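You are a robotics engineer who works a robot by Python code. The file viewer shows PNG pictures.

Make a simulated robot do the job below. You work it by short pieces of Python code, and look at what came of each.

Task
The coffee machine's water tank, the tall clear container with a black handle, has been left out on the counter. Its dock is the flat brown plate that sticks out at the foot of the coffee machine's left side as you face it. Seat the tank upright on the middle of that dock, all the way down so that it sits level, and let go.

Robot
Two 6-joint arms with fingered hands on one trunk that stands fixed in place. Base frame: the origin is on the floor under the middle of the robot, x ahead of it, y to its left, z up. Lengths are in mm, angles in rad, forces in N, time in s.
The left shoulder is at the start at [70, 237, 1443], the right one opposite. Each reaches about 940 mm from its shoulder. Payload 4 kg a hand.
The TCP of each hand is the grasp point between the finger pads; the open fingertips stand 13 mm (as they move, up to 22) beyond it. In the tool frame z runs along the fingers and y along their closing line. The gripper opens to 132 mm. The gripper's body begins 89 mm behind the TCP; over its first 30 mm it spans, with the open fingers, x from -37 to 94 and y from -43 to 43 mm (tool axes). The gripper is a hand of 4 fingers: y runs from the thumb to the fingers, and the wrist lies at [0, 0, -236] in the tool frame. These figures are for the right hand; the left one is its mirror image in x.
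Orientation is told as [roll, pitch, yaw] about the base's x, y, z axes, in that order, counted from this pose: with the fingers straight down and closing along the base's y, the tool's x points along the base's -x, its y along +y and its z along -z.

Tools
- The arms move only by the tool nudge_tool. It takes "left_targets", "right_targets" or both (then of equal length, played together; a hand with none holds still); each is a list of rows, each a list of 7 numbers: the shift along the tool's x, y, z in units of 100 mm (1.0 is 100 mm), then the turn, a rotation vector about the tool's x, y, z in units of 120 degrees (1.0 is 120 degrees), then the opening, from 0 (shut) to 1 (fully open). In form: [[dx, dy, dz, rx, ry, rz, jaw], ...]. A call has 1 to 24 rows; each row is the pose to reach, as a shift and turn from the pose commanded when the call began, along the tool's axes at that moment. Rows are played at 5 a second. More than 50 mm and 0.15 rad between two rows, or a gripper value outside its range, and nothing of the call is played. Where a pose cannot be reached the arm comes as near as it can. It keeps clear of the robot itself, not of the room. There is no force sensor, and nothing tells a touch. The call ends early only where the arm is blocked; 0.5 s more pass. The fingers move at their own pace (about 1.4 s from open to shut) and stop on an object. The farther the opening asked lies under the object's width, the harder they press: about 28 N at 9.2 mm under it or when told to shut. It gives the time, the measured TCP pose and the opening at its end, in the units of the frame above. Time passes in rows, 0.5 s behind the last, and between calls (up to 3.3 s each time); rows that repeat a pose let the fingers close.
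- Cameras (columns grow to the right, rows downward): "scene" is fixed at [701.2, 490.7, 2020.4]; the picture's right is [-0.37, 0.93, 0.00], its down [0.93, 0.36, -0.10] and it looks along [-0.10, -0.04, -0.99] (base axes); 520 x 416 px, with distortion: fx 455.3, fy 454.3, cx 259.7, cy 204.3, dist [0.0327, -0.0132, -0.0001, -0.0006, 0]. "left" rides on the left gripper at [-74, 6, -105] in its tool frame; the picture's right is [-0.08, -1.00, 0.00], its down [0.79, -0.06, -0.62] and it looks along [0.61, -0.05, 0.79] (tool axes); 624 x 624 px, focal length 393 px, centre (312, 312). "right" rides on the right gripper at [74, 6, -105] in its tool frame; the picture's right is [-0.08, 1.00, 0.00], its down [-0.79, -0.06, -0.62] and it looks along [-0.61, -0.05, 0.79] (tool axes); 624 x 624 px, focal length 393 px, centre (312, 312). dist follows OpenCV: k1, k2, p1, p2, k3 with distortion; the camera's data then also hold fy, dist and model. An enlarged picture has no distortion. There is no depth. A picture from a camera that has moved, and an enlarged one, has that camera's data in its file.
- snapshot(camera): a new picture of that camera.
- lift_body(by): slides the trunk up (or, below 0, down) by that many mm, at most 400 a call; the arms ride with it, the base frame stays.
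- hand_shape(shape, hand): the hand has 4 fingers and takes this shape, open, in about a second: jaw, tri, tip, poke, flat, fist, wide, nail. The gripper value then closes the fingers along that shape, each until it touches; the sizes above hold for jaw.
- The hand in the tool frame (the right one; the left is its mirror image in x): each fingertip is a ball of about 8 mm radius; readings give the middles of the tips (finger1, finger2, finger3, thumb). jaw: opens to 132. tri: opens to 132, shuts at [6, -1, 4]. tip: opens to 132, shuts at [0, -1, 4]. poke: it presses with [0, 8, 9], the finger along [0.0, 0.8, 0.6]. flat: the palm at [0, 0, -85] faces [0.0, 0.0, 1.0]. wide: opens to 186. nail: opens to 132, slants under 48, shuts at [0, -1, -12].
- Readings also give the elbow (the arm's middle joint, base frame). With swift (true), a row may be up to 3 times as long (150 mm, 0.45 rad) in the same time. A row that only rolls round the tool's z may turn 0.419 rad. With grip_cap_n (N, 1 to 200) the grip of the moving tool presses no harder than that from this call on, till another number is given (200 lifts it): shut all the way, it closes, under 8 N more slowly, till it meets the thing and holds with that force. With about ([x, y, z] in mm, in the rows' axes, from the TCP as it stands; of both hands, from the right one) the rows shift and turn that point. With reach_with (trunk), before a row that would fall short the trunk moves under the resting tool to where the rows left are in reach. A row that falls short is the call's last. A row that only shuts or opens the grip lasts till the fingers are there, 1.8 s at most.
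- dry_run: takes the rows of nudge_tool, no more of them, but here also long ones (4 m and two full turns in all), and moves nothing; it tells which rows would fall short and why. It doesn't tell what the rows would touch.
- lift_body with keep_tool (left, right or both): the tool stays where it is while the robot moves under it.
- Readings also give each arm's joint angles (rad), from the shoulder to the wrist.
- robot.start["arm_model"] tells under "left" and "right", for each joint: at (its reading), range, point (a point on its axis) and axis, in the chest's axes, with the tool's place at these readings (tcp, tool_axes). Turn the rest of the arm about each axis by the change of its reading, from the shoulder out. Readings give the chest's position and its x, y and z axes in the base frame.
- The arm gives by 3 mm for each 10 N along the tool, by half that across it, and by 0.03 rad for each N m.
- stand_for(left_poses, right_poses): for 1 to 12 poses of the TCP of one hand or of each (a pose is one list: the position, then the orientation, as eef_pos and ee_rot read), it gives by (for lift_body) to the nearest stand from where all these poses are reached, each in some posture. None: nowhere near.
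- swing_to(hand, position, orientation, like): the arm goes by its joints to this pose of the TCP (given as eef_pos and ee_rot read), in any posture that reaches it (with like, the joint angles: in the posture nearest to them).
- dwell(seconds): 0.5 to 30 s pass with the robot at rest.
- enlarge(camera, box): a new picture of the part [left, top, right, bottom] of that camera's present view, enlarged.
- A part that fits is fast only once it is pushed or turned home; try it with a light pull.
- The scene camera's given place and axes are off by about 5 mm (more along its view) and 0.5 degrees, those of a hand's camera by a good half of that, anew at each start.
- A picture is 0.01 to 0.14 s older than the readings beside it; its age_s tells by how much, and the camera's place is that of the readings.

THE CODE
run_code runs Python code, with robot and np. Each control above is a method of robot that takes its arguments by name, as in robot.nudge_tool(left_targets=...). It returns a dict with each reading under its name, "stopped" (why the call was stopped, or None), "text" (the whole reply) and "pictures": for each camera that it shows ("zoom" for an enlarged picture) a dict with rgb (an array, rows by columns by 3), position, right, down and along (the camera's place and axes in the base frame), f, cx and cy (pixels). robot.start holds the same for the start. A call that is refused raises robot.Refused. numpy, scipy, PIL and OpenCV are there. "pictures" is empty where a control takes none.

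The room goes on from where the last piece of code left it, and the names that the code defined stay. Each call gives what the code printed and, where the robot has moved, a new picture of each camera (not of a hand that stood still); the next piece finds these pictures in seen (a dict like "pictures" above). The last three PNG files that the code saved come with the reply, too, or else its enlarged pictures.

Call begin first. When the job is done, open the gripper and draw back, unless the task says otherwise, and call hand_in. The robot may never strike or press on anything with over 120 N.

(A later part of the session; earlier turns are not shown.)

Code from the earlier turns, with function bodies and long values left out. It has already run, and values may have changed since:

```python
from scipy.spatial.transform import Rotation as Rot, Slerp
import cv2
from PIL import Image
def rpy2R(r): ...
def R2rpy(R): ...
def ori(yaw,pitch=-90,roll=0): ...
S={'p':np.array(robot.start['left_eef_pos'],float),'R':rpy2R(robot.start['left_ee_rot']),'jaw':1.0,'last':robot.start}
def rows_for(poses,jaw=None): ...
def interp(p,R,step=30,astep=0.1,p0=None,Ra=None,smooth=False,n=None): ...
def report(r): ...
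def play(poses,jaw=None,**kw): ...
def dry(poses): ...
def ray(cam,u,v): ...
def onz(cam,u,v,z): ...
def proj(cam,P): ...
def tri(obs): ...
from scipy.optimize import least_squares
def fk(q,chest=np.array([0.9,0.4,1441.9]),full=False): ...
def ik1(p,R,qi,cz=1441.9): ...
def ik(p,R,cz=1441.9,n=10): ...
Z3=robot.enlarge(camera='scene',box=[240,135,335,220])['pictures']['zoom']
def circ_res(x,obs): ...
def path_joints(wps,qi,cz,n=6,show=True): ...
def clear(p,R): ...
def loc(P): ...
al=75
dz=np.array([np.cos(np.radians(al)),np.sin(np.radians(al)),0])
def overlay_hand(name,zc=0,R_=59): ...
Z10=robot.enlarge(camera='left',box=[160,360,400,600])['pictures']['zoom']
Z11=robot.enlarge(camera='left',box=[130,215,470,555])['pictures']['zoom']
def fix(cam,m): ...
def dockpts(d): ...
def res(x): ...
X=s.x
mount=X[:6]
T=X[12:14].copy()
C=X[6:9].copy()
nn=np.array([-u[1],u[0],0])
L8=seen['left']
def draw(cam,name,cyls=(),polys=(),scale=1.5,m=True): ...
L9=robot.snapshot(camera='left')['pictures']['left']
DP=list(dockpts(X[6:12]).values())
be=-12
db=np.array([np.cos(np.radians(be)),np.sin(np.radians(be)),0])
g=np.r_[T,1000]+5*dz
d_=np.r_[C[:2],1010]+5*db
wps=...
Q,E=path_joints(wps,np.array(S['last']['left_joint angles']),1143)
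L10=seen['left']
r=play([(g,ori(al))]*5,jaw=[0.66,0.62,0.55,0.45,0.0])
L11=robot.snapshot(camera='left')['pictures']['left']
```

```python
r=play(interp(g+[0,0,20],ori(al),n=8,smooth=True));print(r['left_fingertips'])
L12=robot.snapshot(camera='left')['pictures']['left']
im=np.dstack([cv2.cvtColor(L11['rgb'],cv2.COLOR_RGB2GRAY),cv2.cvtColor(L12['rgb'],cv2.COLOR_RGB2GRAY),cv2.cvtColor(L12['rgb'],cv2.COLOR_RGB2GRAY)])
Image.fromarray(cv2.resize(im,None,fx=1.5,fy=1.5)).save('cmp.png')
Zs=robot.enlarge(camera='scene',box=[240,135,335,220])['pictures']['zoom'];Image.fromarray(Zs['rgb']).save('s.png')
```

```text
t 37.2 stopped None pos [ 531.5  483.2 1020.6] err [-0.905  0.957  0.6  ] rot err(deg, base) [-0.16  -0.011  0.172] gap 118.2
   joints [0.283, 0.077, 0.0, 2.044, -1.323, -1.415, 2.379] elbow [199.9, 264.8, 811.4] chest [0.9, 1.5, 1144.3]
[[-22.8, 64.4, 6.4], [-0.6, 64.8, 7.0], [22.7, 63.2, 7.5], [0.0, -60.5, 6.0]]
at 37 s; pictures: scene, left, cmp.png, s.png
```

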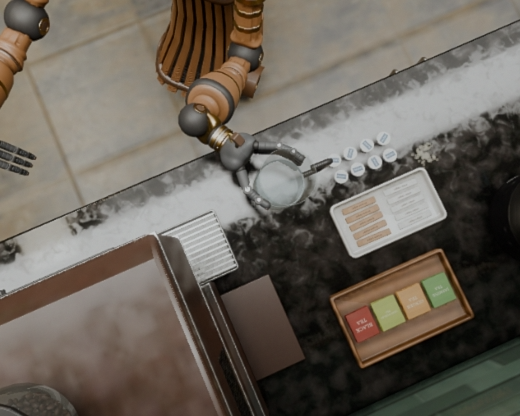

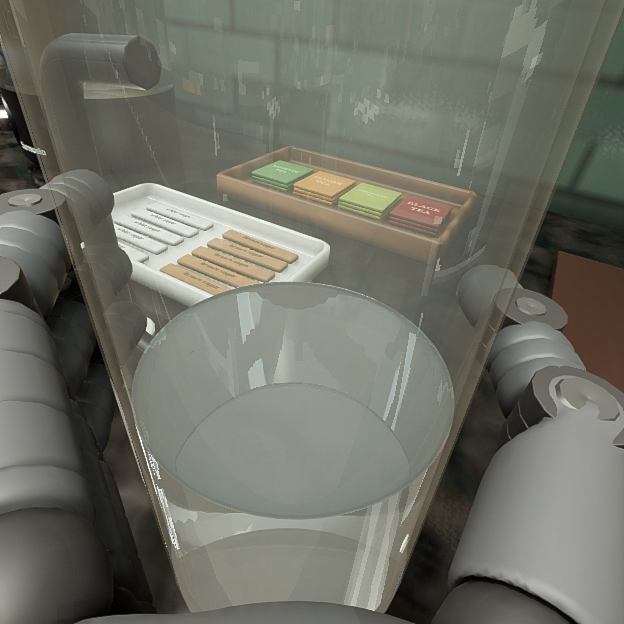

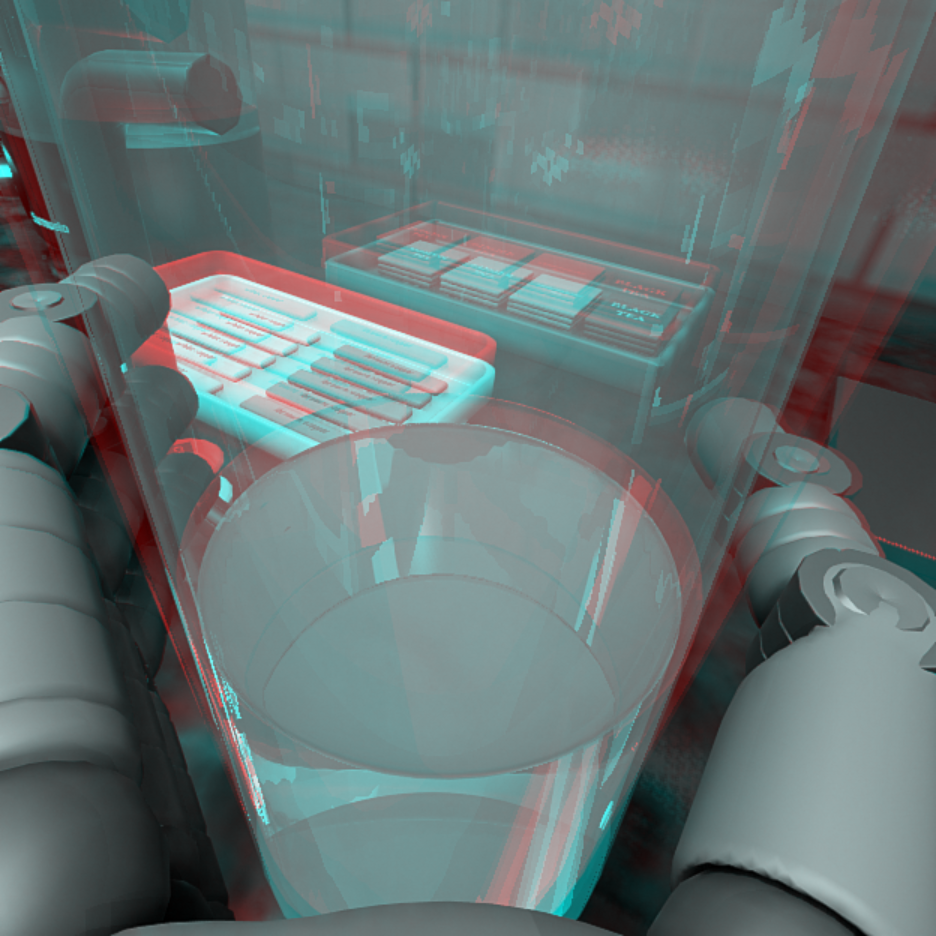

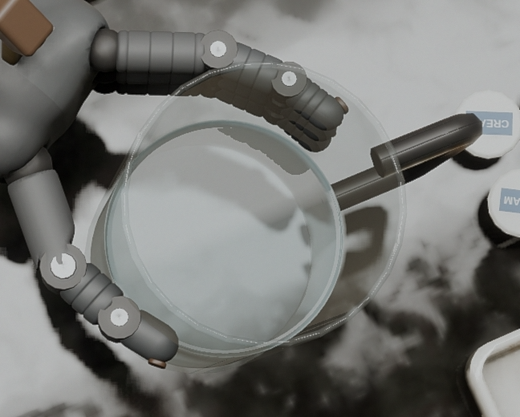

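```python
r=robot.dwell(seconds=1.0);report(r);print(r['left_fingertips'])
L13=robot.snapshot(camera='left')['pictures']['left']
Zs2=robot.enlarge(camera='scene',box=[240,135,335,220])['pictures']['zoom']
def enh(rgb,s=1.5):
    g_=cv2.createCLAHE(4,(4,4)).apply(cv2.cvtColor(rgb,cv2.COLOR_RGB2GRAY));return cv2.resize(g_,None,fx=s,fy=s,interpolation=cv2.INTER_CUBIC)
Image.fromarray(enh(L11['rgb'])).save('a.png');Image.fromarray(enh(L13['rgb'])).save('b.png')
Image.fromarray(enh(Zs2['rgb'],2)).save('s.png')
```

```text
t 38.2 stopped None pos [ 532.5  482.1 1018.6] err [ 0.095 -0.143 -1.4  ] rot err(deg, base) [-0.157 -0.03   0.057] gap 118.2
   joints [0.283, 0.073, 0.0, 2.042, -1.325, -1.414, 2.379] elbow [203.0, 261.5, 813.0] chest [1.0, 1.5, 1144.3]
[[-22.8, 64.4, 6.4], [-0.6, 64.8, 7.0], [22.7, 63.2, 7.5], [0.0, -60.5, 6.0]]
at 38 s; pictures: scene, left, a.png, b.png, s.png
```

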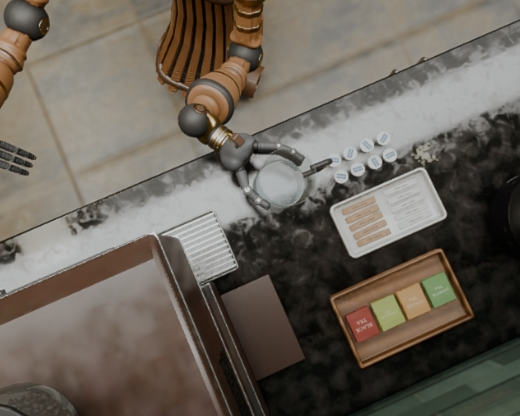

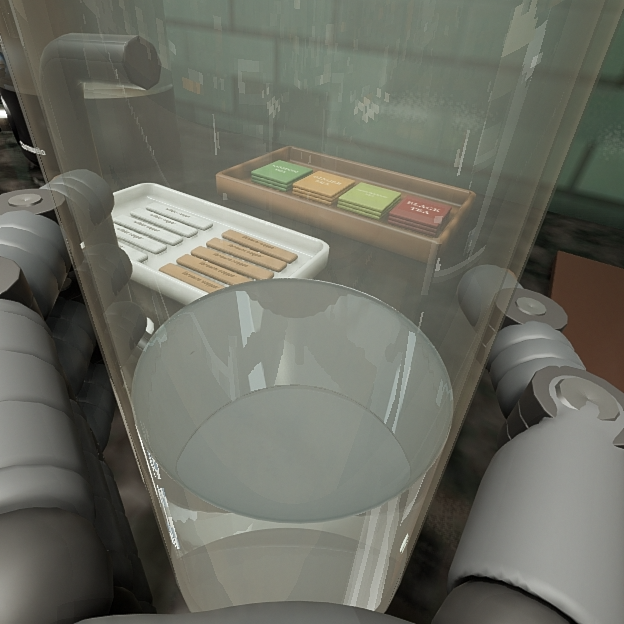

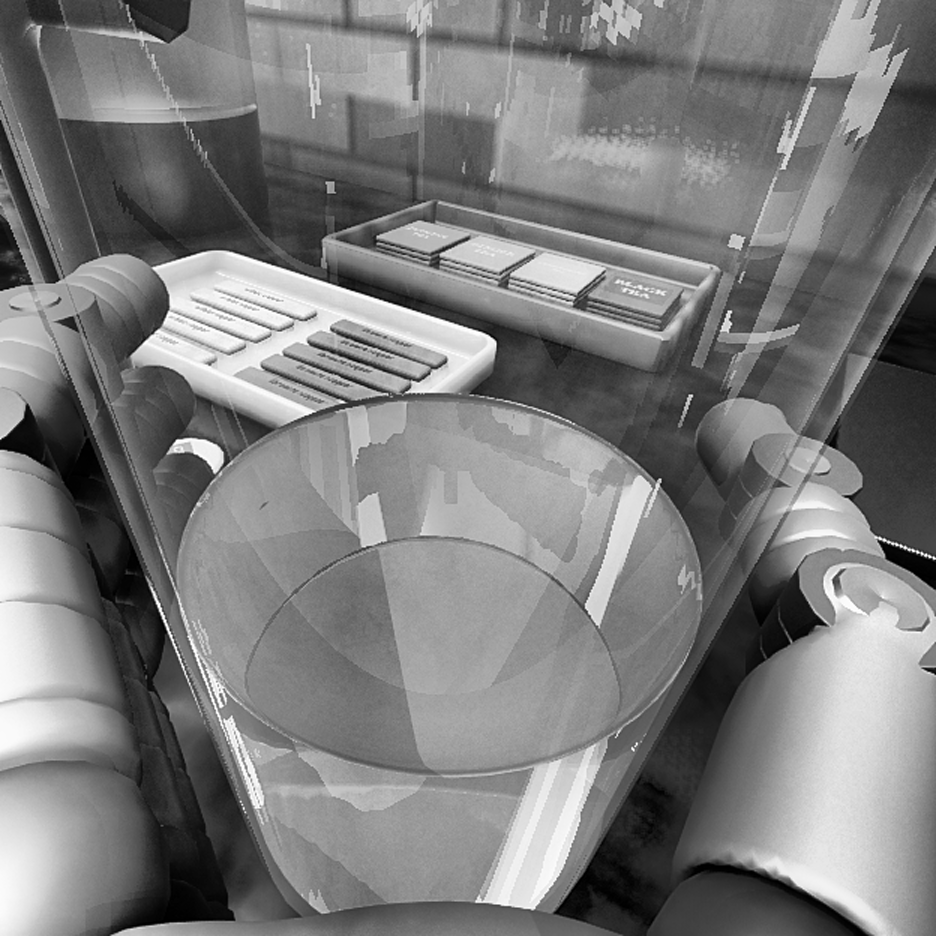

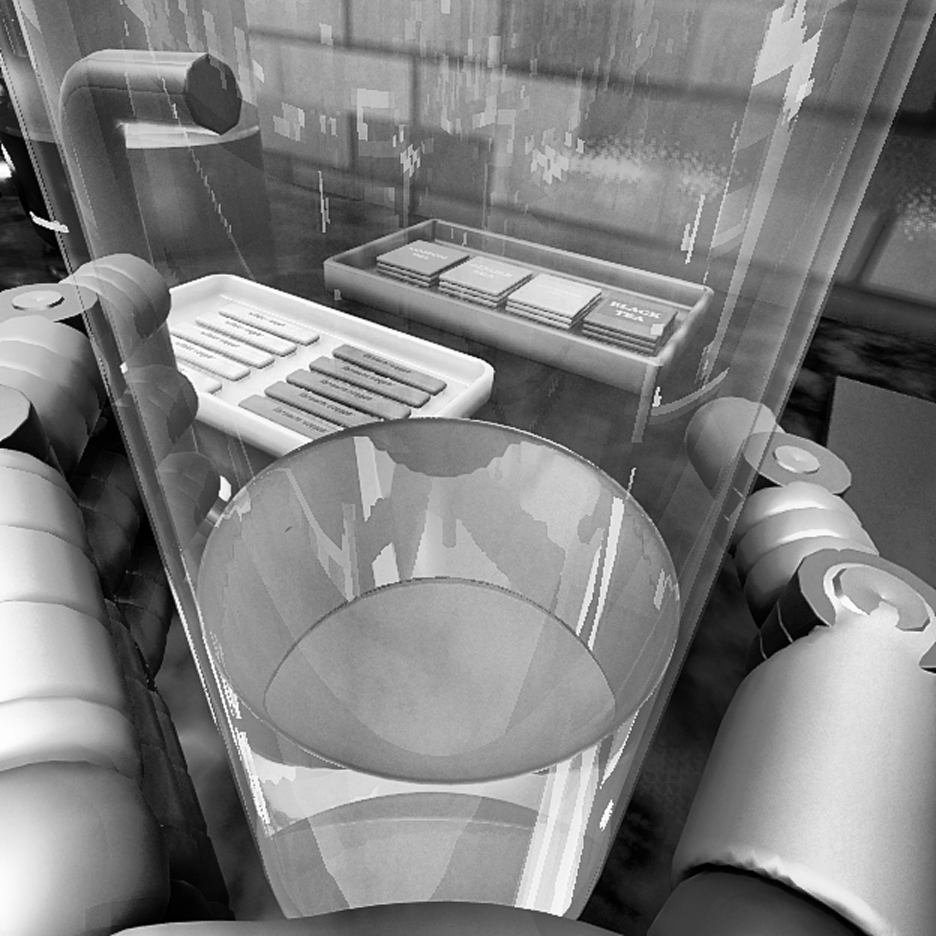

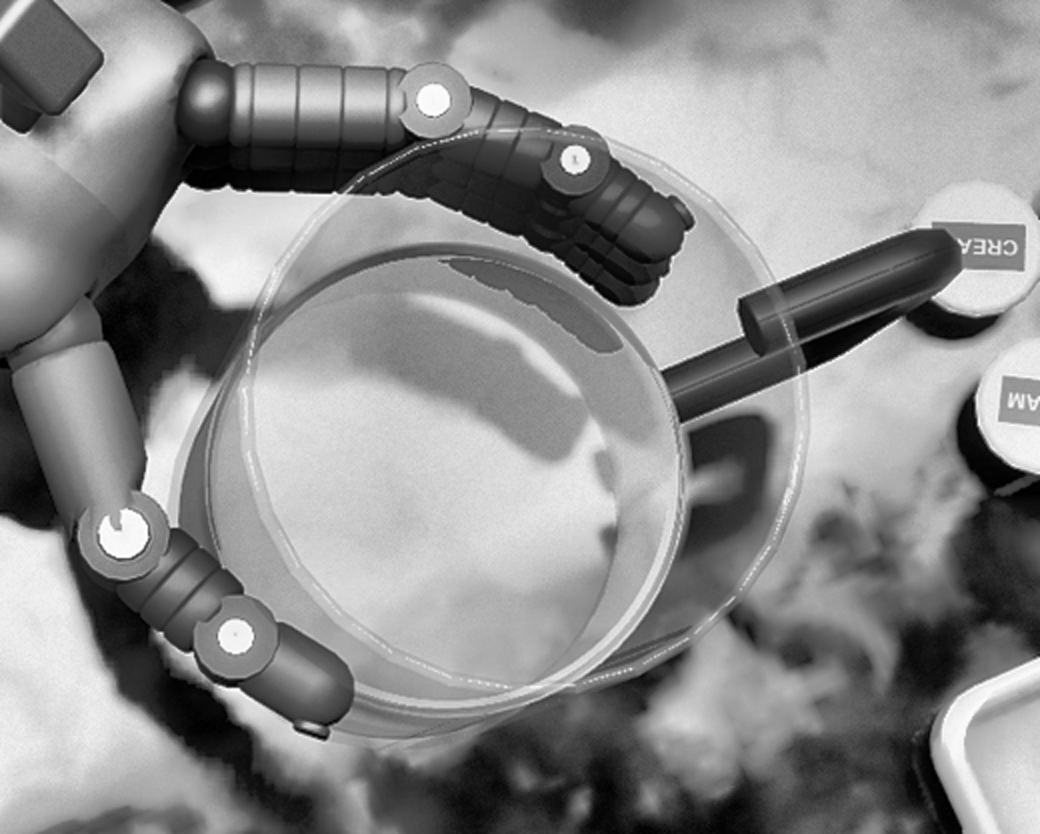

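```python
def fit_axis(cam,left,right,Rr=59.5,sc=1.5,z0=1000):
    c=fix(cam,mount)
    def f(x):
        p=np.array([x[0],x[1],z0]);a=np.array([x[2],x[3],1]);a/=np.linalg.norm(a);out=[]
        for sgn,pts in ((1,left),(-1,right)):
            for q in pts:
                o,d=ray(c,q[0]/sc,q[1]/sc);n=np.cross(a,d);n/=np.linalg.norm(n)
                out.append((o-p)@n-sgn*Rr)
        return out
    s=least_squares(f,[531,477,0,0]);return s.x,np.round(s.fun,1)
print(fit_axis(L11,[(110,480),(170,630),(220,735),(280,875)],[(936,185),(850,365),(750,545),(640,760),(575,880)]))
print(fit_axis(L13,[(0,20),(60,225),(150,510),(215,725),(265,865)],[(936,20),(860,205),(735,530),(660,715),(600,870)]))
# scene offset from the standing tank
r0=onz(Z3,222.5,194.5,1101.4);off=np.r_[T,1101.4]-r0;print('scene offset',off)
for z in (1105,1110,1115,1120): print(z,onz(Zs2,262,204.7,z)+off)
P,e=tri([(fix(Z11,mount),151,240),(fix(Z10,mount),164,211),(fix(L8,mount),197,241)]);print('handle end before',P,e)
o2=P-onz(Z3,337,141,P[2]);Zs2b=dict(Zs2);Zs2b['position']=Zs2['position']+o2
print('handle end now',tri([(fix(L13,mount),213/1.5,93/1.5),(Zs2b,752/2,326/2)]))
```

```text
(array([528.944, 480.   ,  -0.022,  -0.02 ]), array([-0.3,  0.4, -0.2, -0. ,  0.3, -0.4,  0.2, -0.3,  0.2]))
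(array([531.676, 485.113,  -0.003,   0.073]), array([-0.4,  0.1,  0.1,  0.7, -0.5, -0.1,  0.2, -0.2,  0.2, -0.1]))
scene offset [-8.913  5.921  0.   ]
1105 [ 529.728  494.288 1105.   ]
1110 [ 530.616  494.301 1110.   ]
1115 [ 531.504  494.314 1115.   ]
1120 [ 532.391  494.327 1120.   ]
handle end before [ 486.861  515.829 1071.862] [0.3878251344725017, 0.33361914914461627, 0.135837514038173]
handle end now (array([ 490.375,  534.773, 1075.055]), [0.0054154829478307315, 0.005415482947744228])
at 38 s; pictures: none, as the robot has not moved
```

```python
def cmp(a_,b_,name='cmp.png'):
    ga,gb=cv2.cvtColor(a_['rgb'],cv2.COLOR_RGB2GRAY),cv2.cvtColor(b_['rgb'],cv2.COLOR_RGB2GRAY)
    Image.fromarray(cv2.resize(np.dstack([ga,gb,gb]),None,fx=1.5,fy=1.5)).save(name)
r=play(interp(g+[0,0,30],ori(al),n=6,smooth=True));print(r['left_fingertips'])
L14=robot.snapshot(camera='left')['pictures']['left']
cmp(L13,L14)
Zs3=robot.enlarge(camera='scene',box=[240,135,335,220])['pictures']['zoom'];cmp(Zs2,Zs3,'s.png')
```

```text
t 40.4 stopped None pos [ 531.2  480.9 1030.3] err [-1.205 -1.343  0.3  ] rot err(deg, base) [-0.1   -0.023  0.   ] gap 117.8
   joints [0.3, 0.07, 0.0, 2.056, -1.323, -1.419, 2.349] elbow [203.3, 259.9, 817.0] chest [1.0, 1.4, 1144.3]
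[[-22.8, 64.4, 6.4], [-0.6, 64.8, 7.0], [22.7, 63.2, 7.5], [0.0, -60.5, 6.0]]
at 40 s; pictures: scene, left, cmp.png, s.png
```

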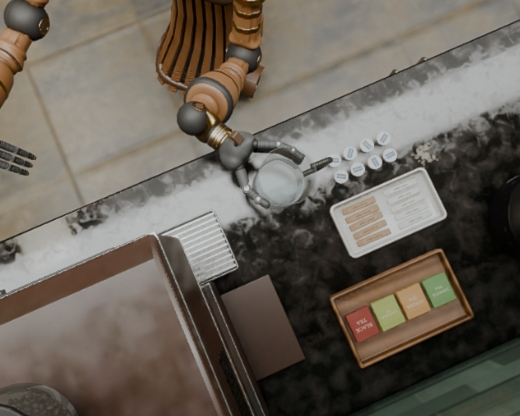

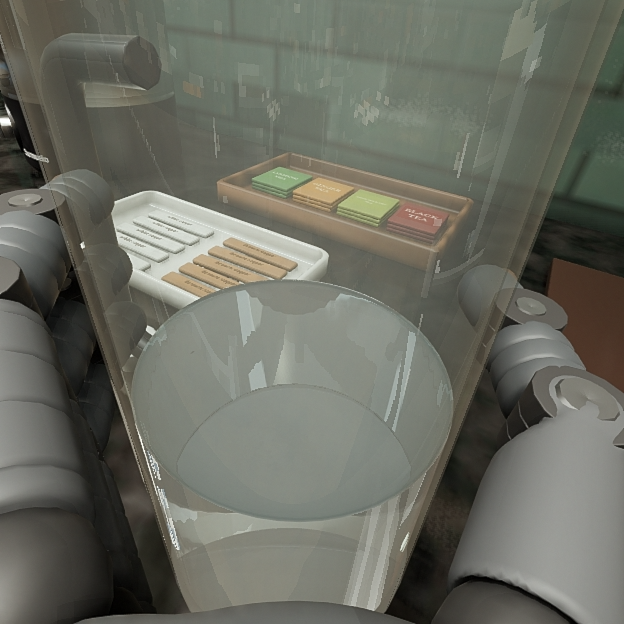

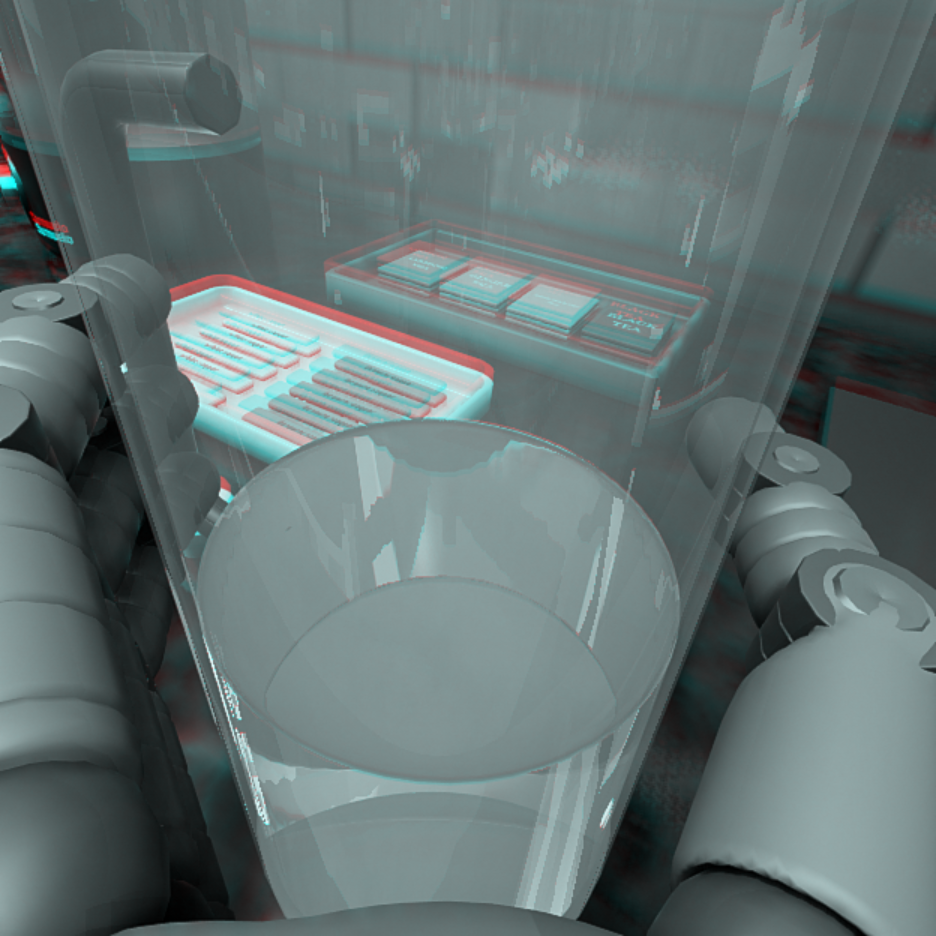

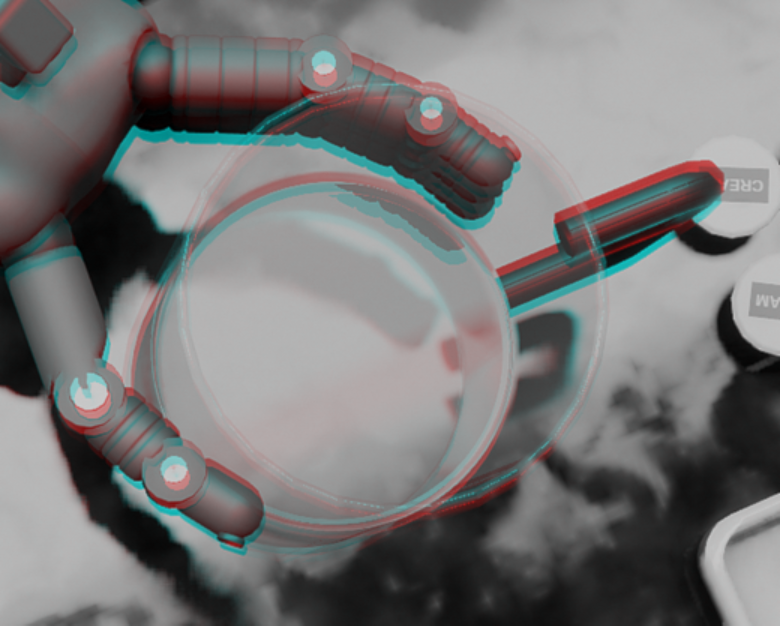

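```python
offw=np.r_[T,980]-onz(Z3,213,239,980);print(offw,off)
w=onz(Zs2,224.5,238.7,985.5)+offw;rr=onz(Zs2,262,204.7,1106.5)+off
ax=(rr-w)/np.linalg.norm(rr-w);print('water',w,'rim',rr,'axis',ax,np.degrees(np.arccos(ax[2])))
Image.fromarray(enh(L10['rgb'])).save('a.png')
```

```text
[-9.028  4.935  0.   ] [-8.913  5.921  0.   ]
water [529.856 482.469 985.5  ] rim [ 529.994  494.292 1106.5  ] axis [0.001 0.097 0.995] 5.581184145465591
at 40 s; pictures: a.png
```

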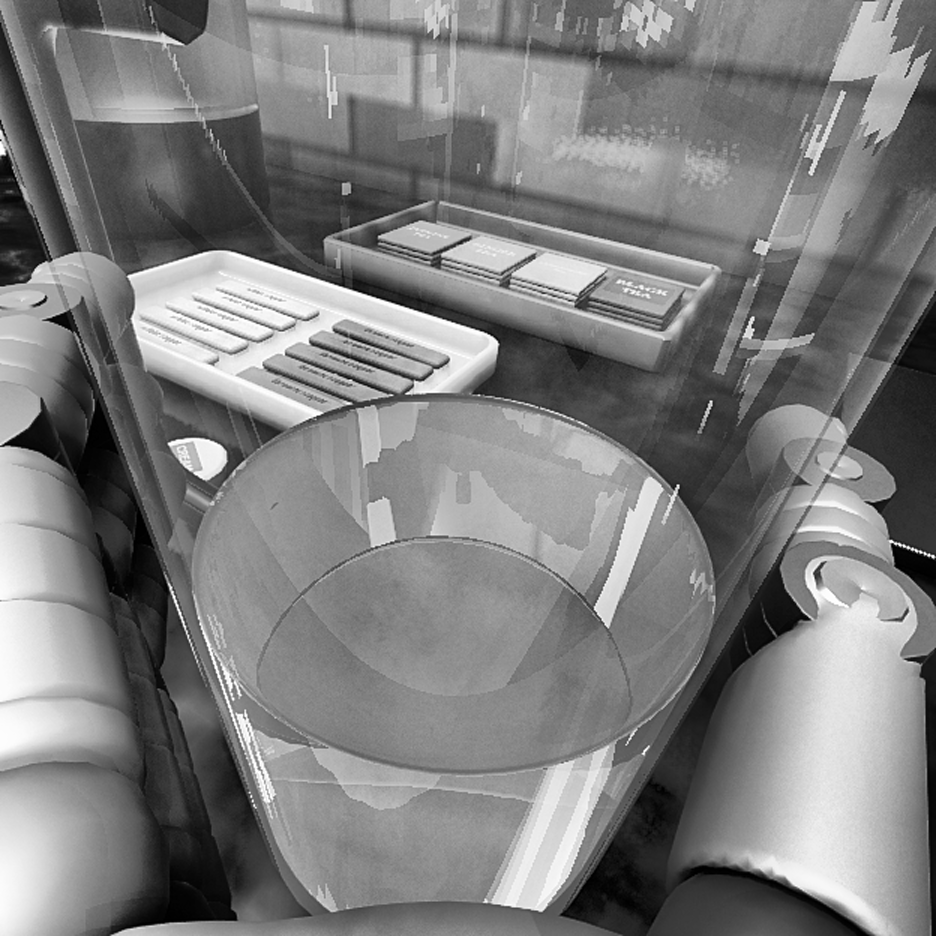

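```python
Rr=Rot.from_rotvec([np.radians(5.3),0,0]).as_matrix()@ori(al)
p1=g+[0,-4,30]
r=play(interp(p1,Rr,n=8,smooth=True)+interp(g+[0,-4,16],Rr,p0=p1,Ra=Rr,n=6,smooth=True))
La=robot.snapshot(camera='left')['pictures']['left']
r=play(interp(g+[0,-4,11],Rr,n=5))
Lb=robot.snapshot(camera='left')['pictures']['left']
cmp(L14,La,'a.png');cmp(La,Lb,'b.png')
Zs4=robot.enlarge(camera='scene',box=[240,135,335,220])['pictures']['zoom'];cmp(Z3,Zs4,'s.png')
```

```text
t 43.6 stopped None pos [ 531.1  476.4 1016.4] err [-1.305 -1.843  0.4  ] rot err(deg, base) [-0.327 -0.001  0.115] gap 117.8
   joints [0.239, 0.054, 0.0, 2.019, -1.421, -1.337, 2.433] elbow [186.5, 259.0, 803.7] chest [1.0, 1.4, 1144.3]
t 45.1 stopped None pos [ 531.3  476.9 1012.2] err [-1.105 -1.343  1.2  ] rot err(deg, base) [-0.098  0.009  0.001] gap 117.8
   joints [0.232, 0.052, 0.0, 2.012, -1.428, -1.333, 2.447] elbow [182.3, 256.0, 803.6] chest [0.7, 1.1, 1144.4]
at 45 s; pictures: scene, left, a.png, b.png, s.png
```

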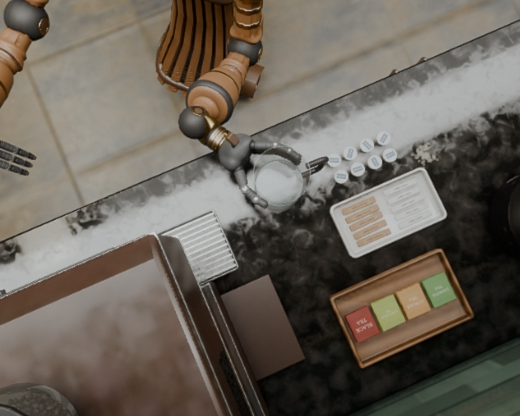

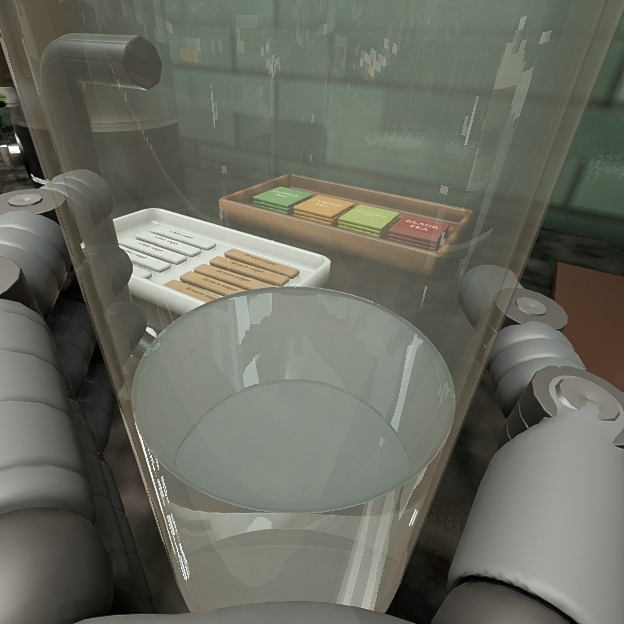

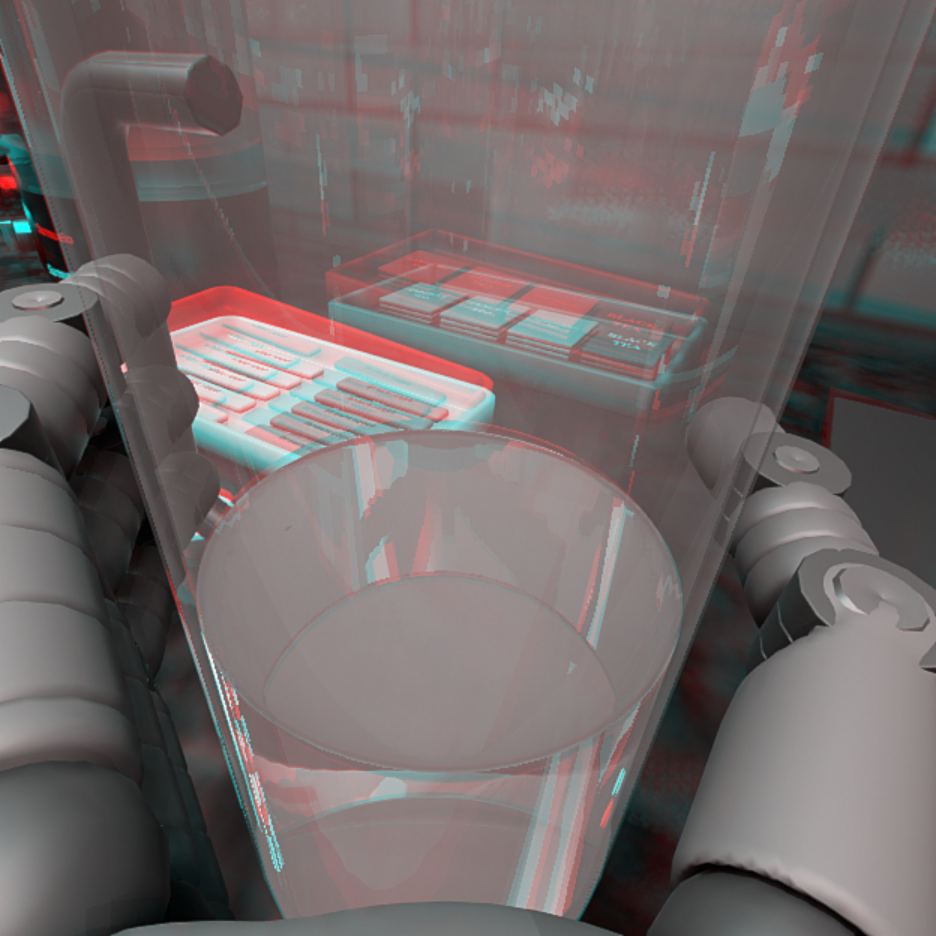

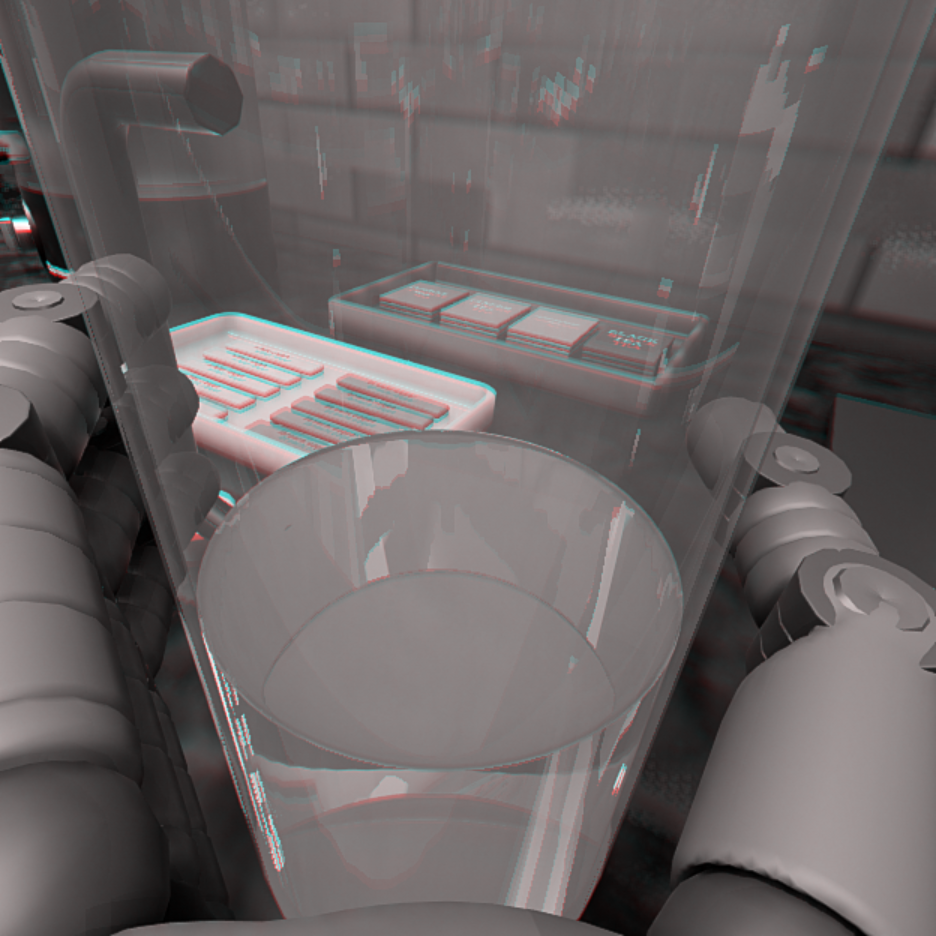

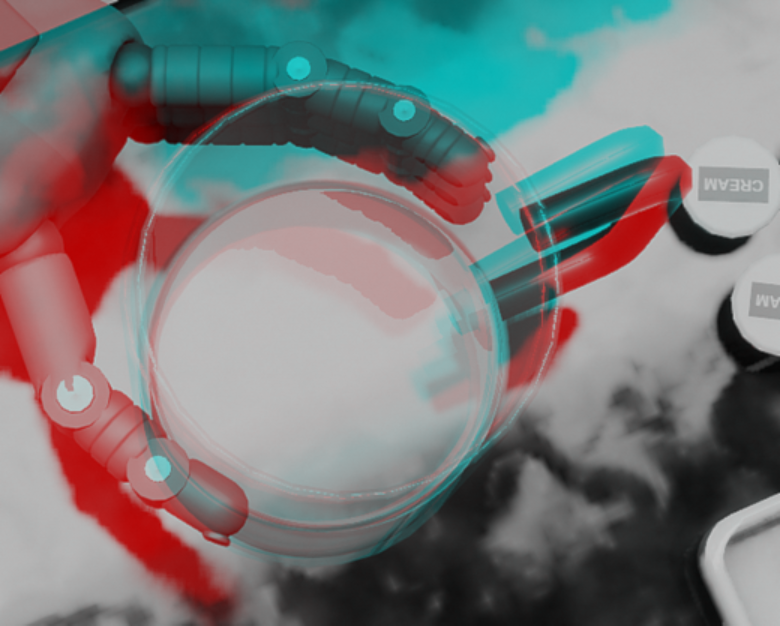

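```python
r=play([(S['p'],S['R'])]*6,jaw=[0.6,0.66,0.70,0.75,0.80,0.85]);print(r['left_fingertips'])
r=play(interp(g+[0,0,8],ori(al),n=6,smooth=True))
Lc=robot.snapshot(camera='left')['pictures']['left']
Zs5=robot.enlarge(camera='scene',box=[240,135,335,220])['pictures']['zoom'];cmp(Zs4,Zs5,'s.png')
draw(Lc,'ov.png',[(*T,881,60,(255,0,0)),(*T,980,56.3,(0,255,0))])
```

```text
t 49.5 stopped None pos [ 531.4  478.2 1012.5] err [-1.005 -0.043  1.5  ] rot err(deg, base) [-0.155 -0.042  0.056] gap 156.1
   joints [0.232, 0.058, 0.0, 2.007, -1.424, -1.335, 2.452] elbow [184.1, 257.8, 803.1] chest [-0.5, 0.0, 1145.1]
[[-23.8, 86.9, -2.9], [-0.8, 86.7, -3.5], [22.1, 86.4, -1.7], [-0.4, -88.2, -4.0]]
t 51.0 stopped None pos [ 533.5  481.2 1009.2] err [ 1.095 -1.043  1.2  ] rot err(deg, base) [ 0.244 -0.225 -0.047] gap 156.1
   joints [0.26, 0.072, 0.0, 2.026, -1.337, -1.401, 2.417] elbow [195.3, 262.1, 806.7] chest [-0.5, -0.1, 1145.1]
at 51 s; pictures: scene, left, s.png, ov.png
```

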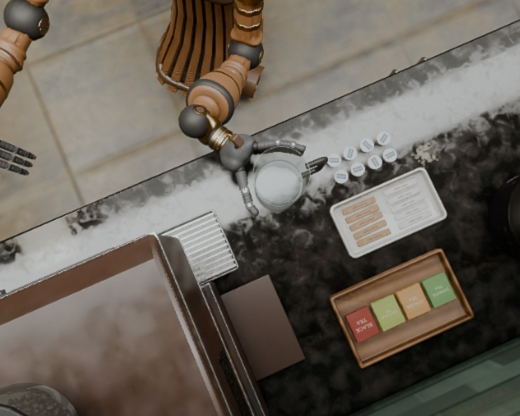

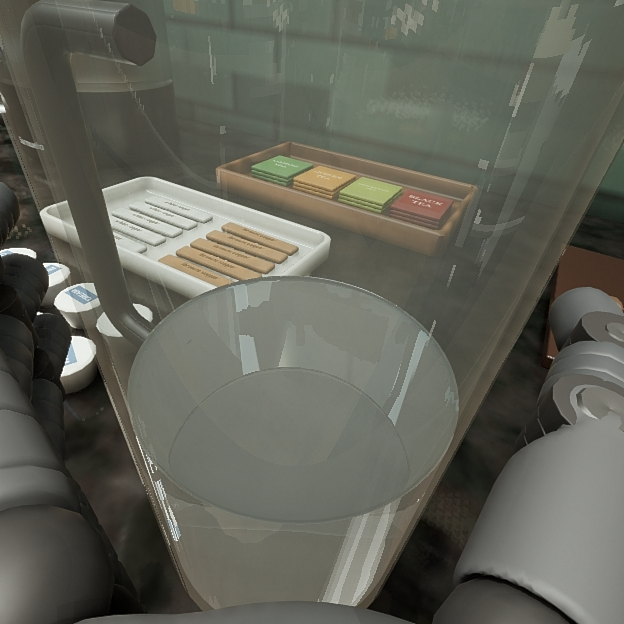

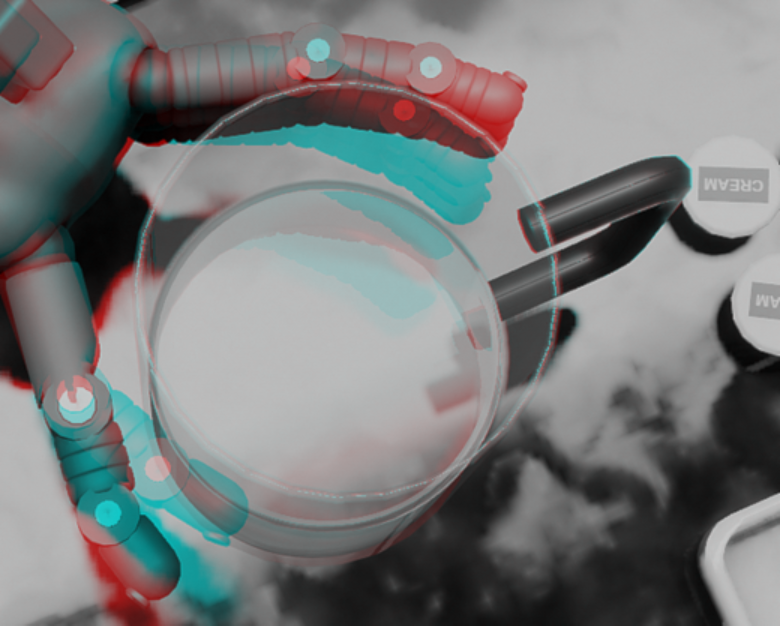

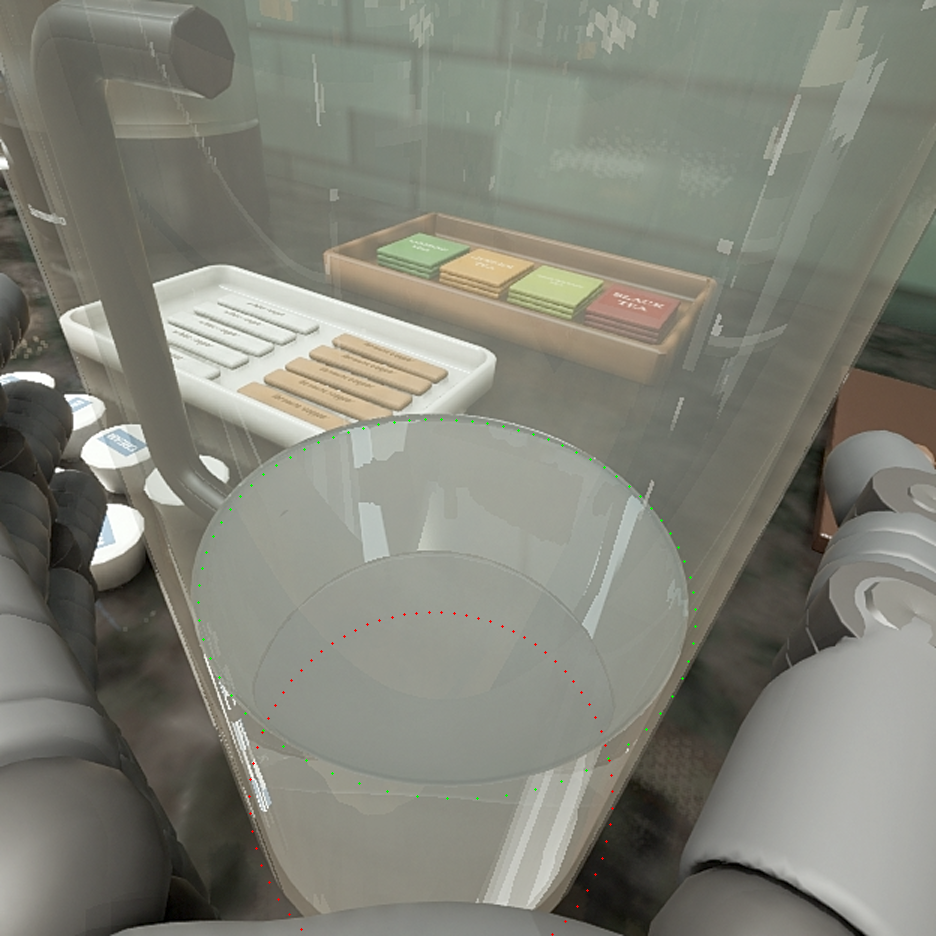

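```python
T2=(onz(Zs5,230,193,1101.4)+off)[:2];print(T2)
g2=np.r_[T2,1015]+10*dz
r=play(interp(g2,ori(al),n=5,smooth=True))
r=play([(g2,ori(al))]*6,jaw=[0.78,0.72,0.68,0.64,0.55,0.0]);print(r['left_fingertips'])
Ld=robot.snapshot(camera='left')['pictures']['left']
for k in range(2):
    r=play([(g2,ori(al))]*5);print(r['left_fingertips'])
Le=robot.snapshot(camera='left')['pictures']['left'];cmp(Ld,Le)
Zs6=robot.enlarge(camera='scene',box=[240,135,335,220])['pictures']['zoom'];cmp(Zs5,Zs6,'s.png')
```

```text
[529.376 480.092]
t 52.1 stopped None pos [ 530.7  489.8 1015.1] err [-1.264  0.048  0.1  ] rot err(deg, base) [ 0.101 -0.124 -0.104] gap 156.1
   joints [0.269, 0.105, 0.0, 2.037, -1.304, -1.421, 2.403] elbow [195.8, 274.4, 810.2] chest [-0.5, 0.0, 1145.1]
t 54.6 stopped None pos [ 531.8  489.3 1014.9] err [-0.164 -0.452 -0.1  ] rot err(deg, base) [ 0.12  -0.106 -0.047] gap 122.2
   joints [0.272, 0.103, 0.0, 2.033, -1.306, -1.421, 2.403] elbow [195.8, 273.2, 811.6] chest [1.5, -0.3, 1145.0]
[[-23.2, 66.1, 6.1], [-0.1, 66.3, 6.0], [23.3, 66.4, 6.8], [0.2, -65.6, 5.4]]
t 55.8 stopped None pos [ 531.8  489.2 1014.9] err [-0.164 -0.552 -0.1  ] rot err(deg, base) [ 0.157 -0.15   0.011] gap 122.2
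   joints [0.272, 0.103, 0.0, 2.033, -1.306, -1.421, 2.403] elbow [195.8, 273.2, 811.6] chest [1.4, -0.3, 1145.0]
[[-23.2, 66.1, 6.1], [-0.4, 64.8, 7.1], [23.3, 66.4, 6.8], [0.2, -64.6, 5.7]]
t 56.9 stopped None pos [ 531.7  489.2 1014.9] err [-0.264 -0.552 -0.1  ] rot err(deg, base) [ 0.159 -0.148  0.011] gap 122.2
   joints [0.271, 0.103, 0.0, 2.033, -1.306, -1.421, 2.403] elbow [195.8, 273.2, 811.6] chest [1.4, -0.3, 1145.0]
[[-23.2, 66.1, 6.1], [-0.4, 64.8, 7.1], [23.3, 66.4, 6.8], [0.2, -64.6, 5.7]]
at 57 s; pictures: scene, left, cmp.png, s.png
```

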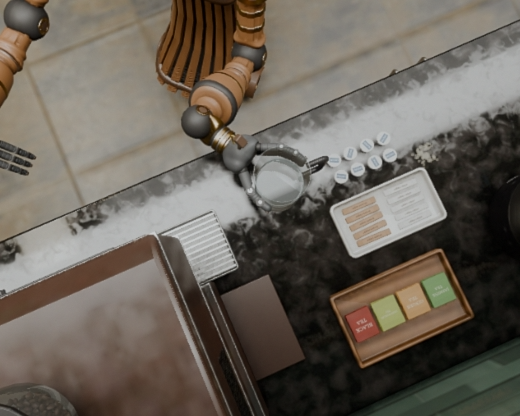

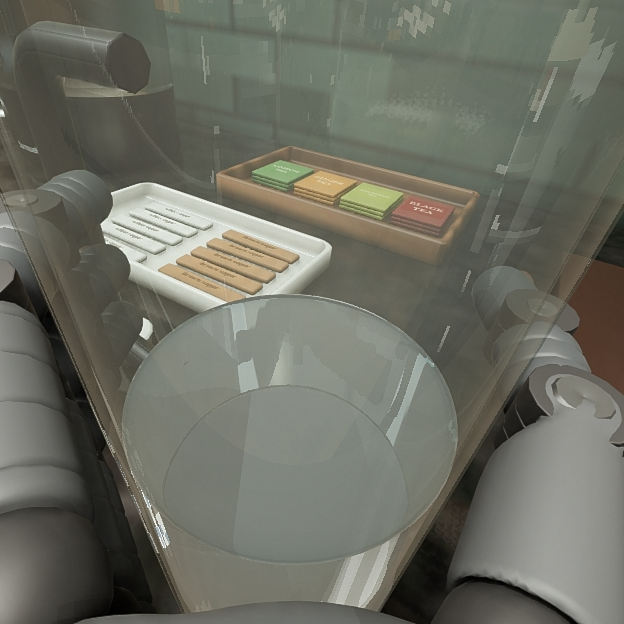

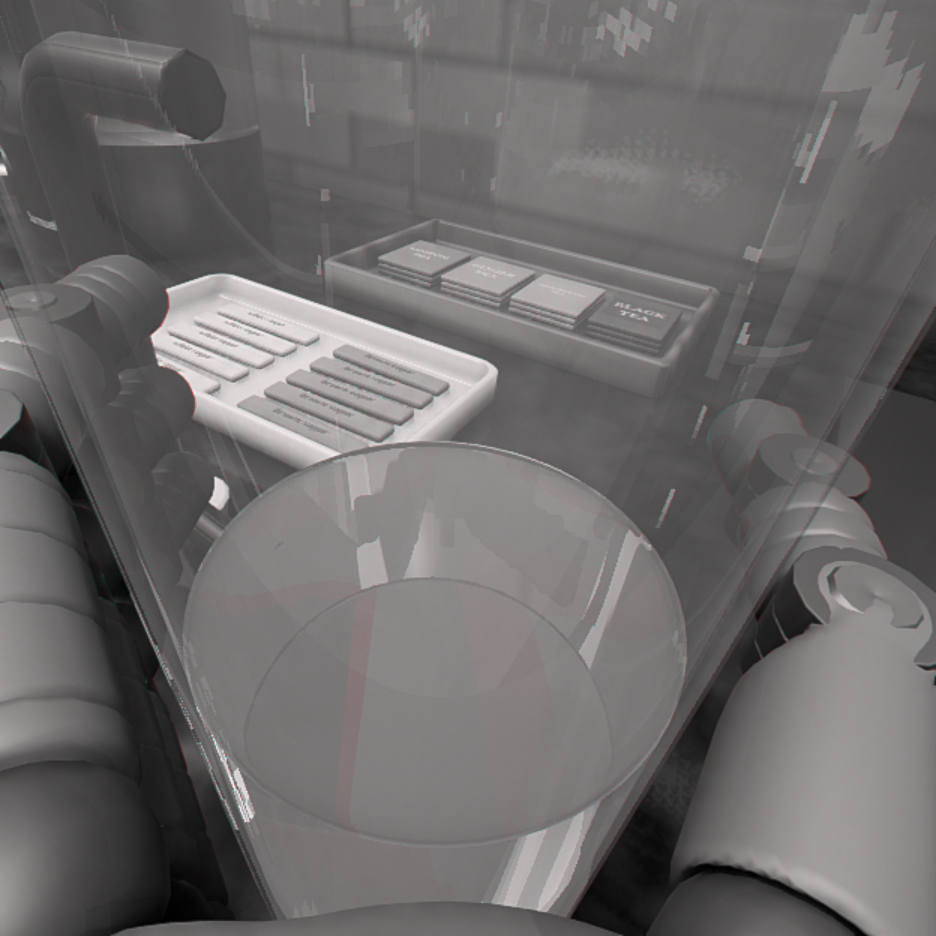

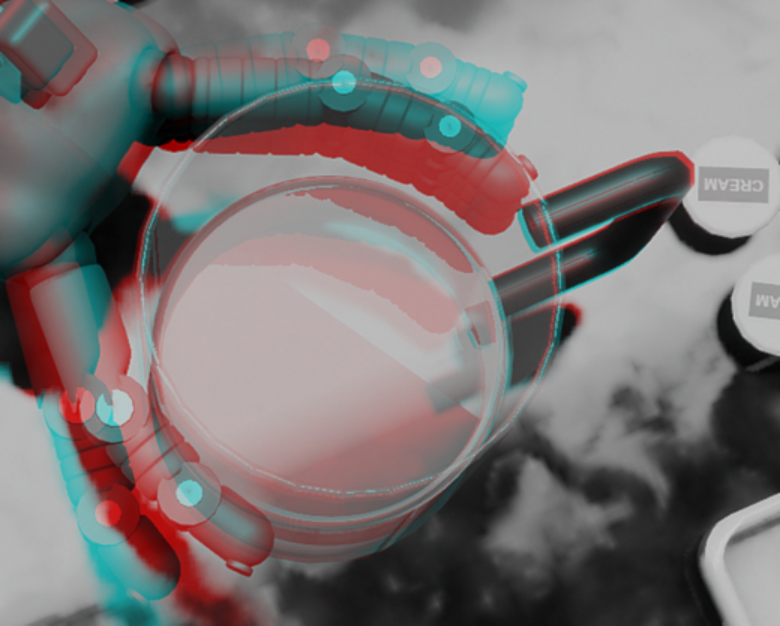

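```python
r=play(interp(g2+[0,0,20],ori(al),n=12,smooth=True));print(r['left_fingertips'])
Lf=robot.snapshot(camera='left')['pictures']['left'];cmp(Le,Lf)
Zs7=robot.enlarge(camera='scene',box=[240,135,335,220])['pictures']['zoom'];cmp(Zs6,Zs7,'s.png')
```

```text
t 60.1 stopped None pos [ 531.3  489.4 1035.6] err [-0.664 -0.352  0.6  ] rot err(deg, base) [ 0.127 -0.176 -0.047] gap 122.1
   joints [0.305, 0.105, 0.0, 2.061, -1.293, -1.433, 2.344] elbow [210.8, 275.4, 812.9] chest [1.5, 1.4, 1144.0]
[[-23.2, 66.1, 6.1], [-0.2, 66.0, 7.0], [23.3, 66.4, 6.8], [0.2, -64.6, 5.7]]
at 60 s; pictures: scene, left, cmp.png, s.png
```

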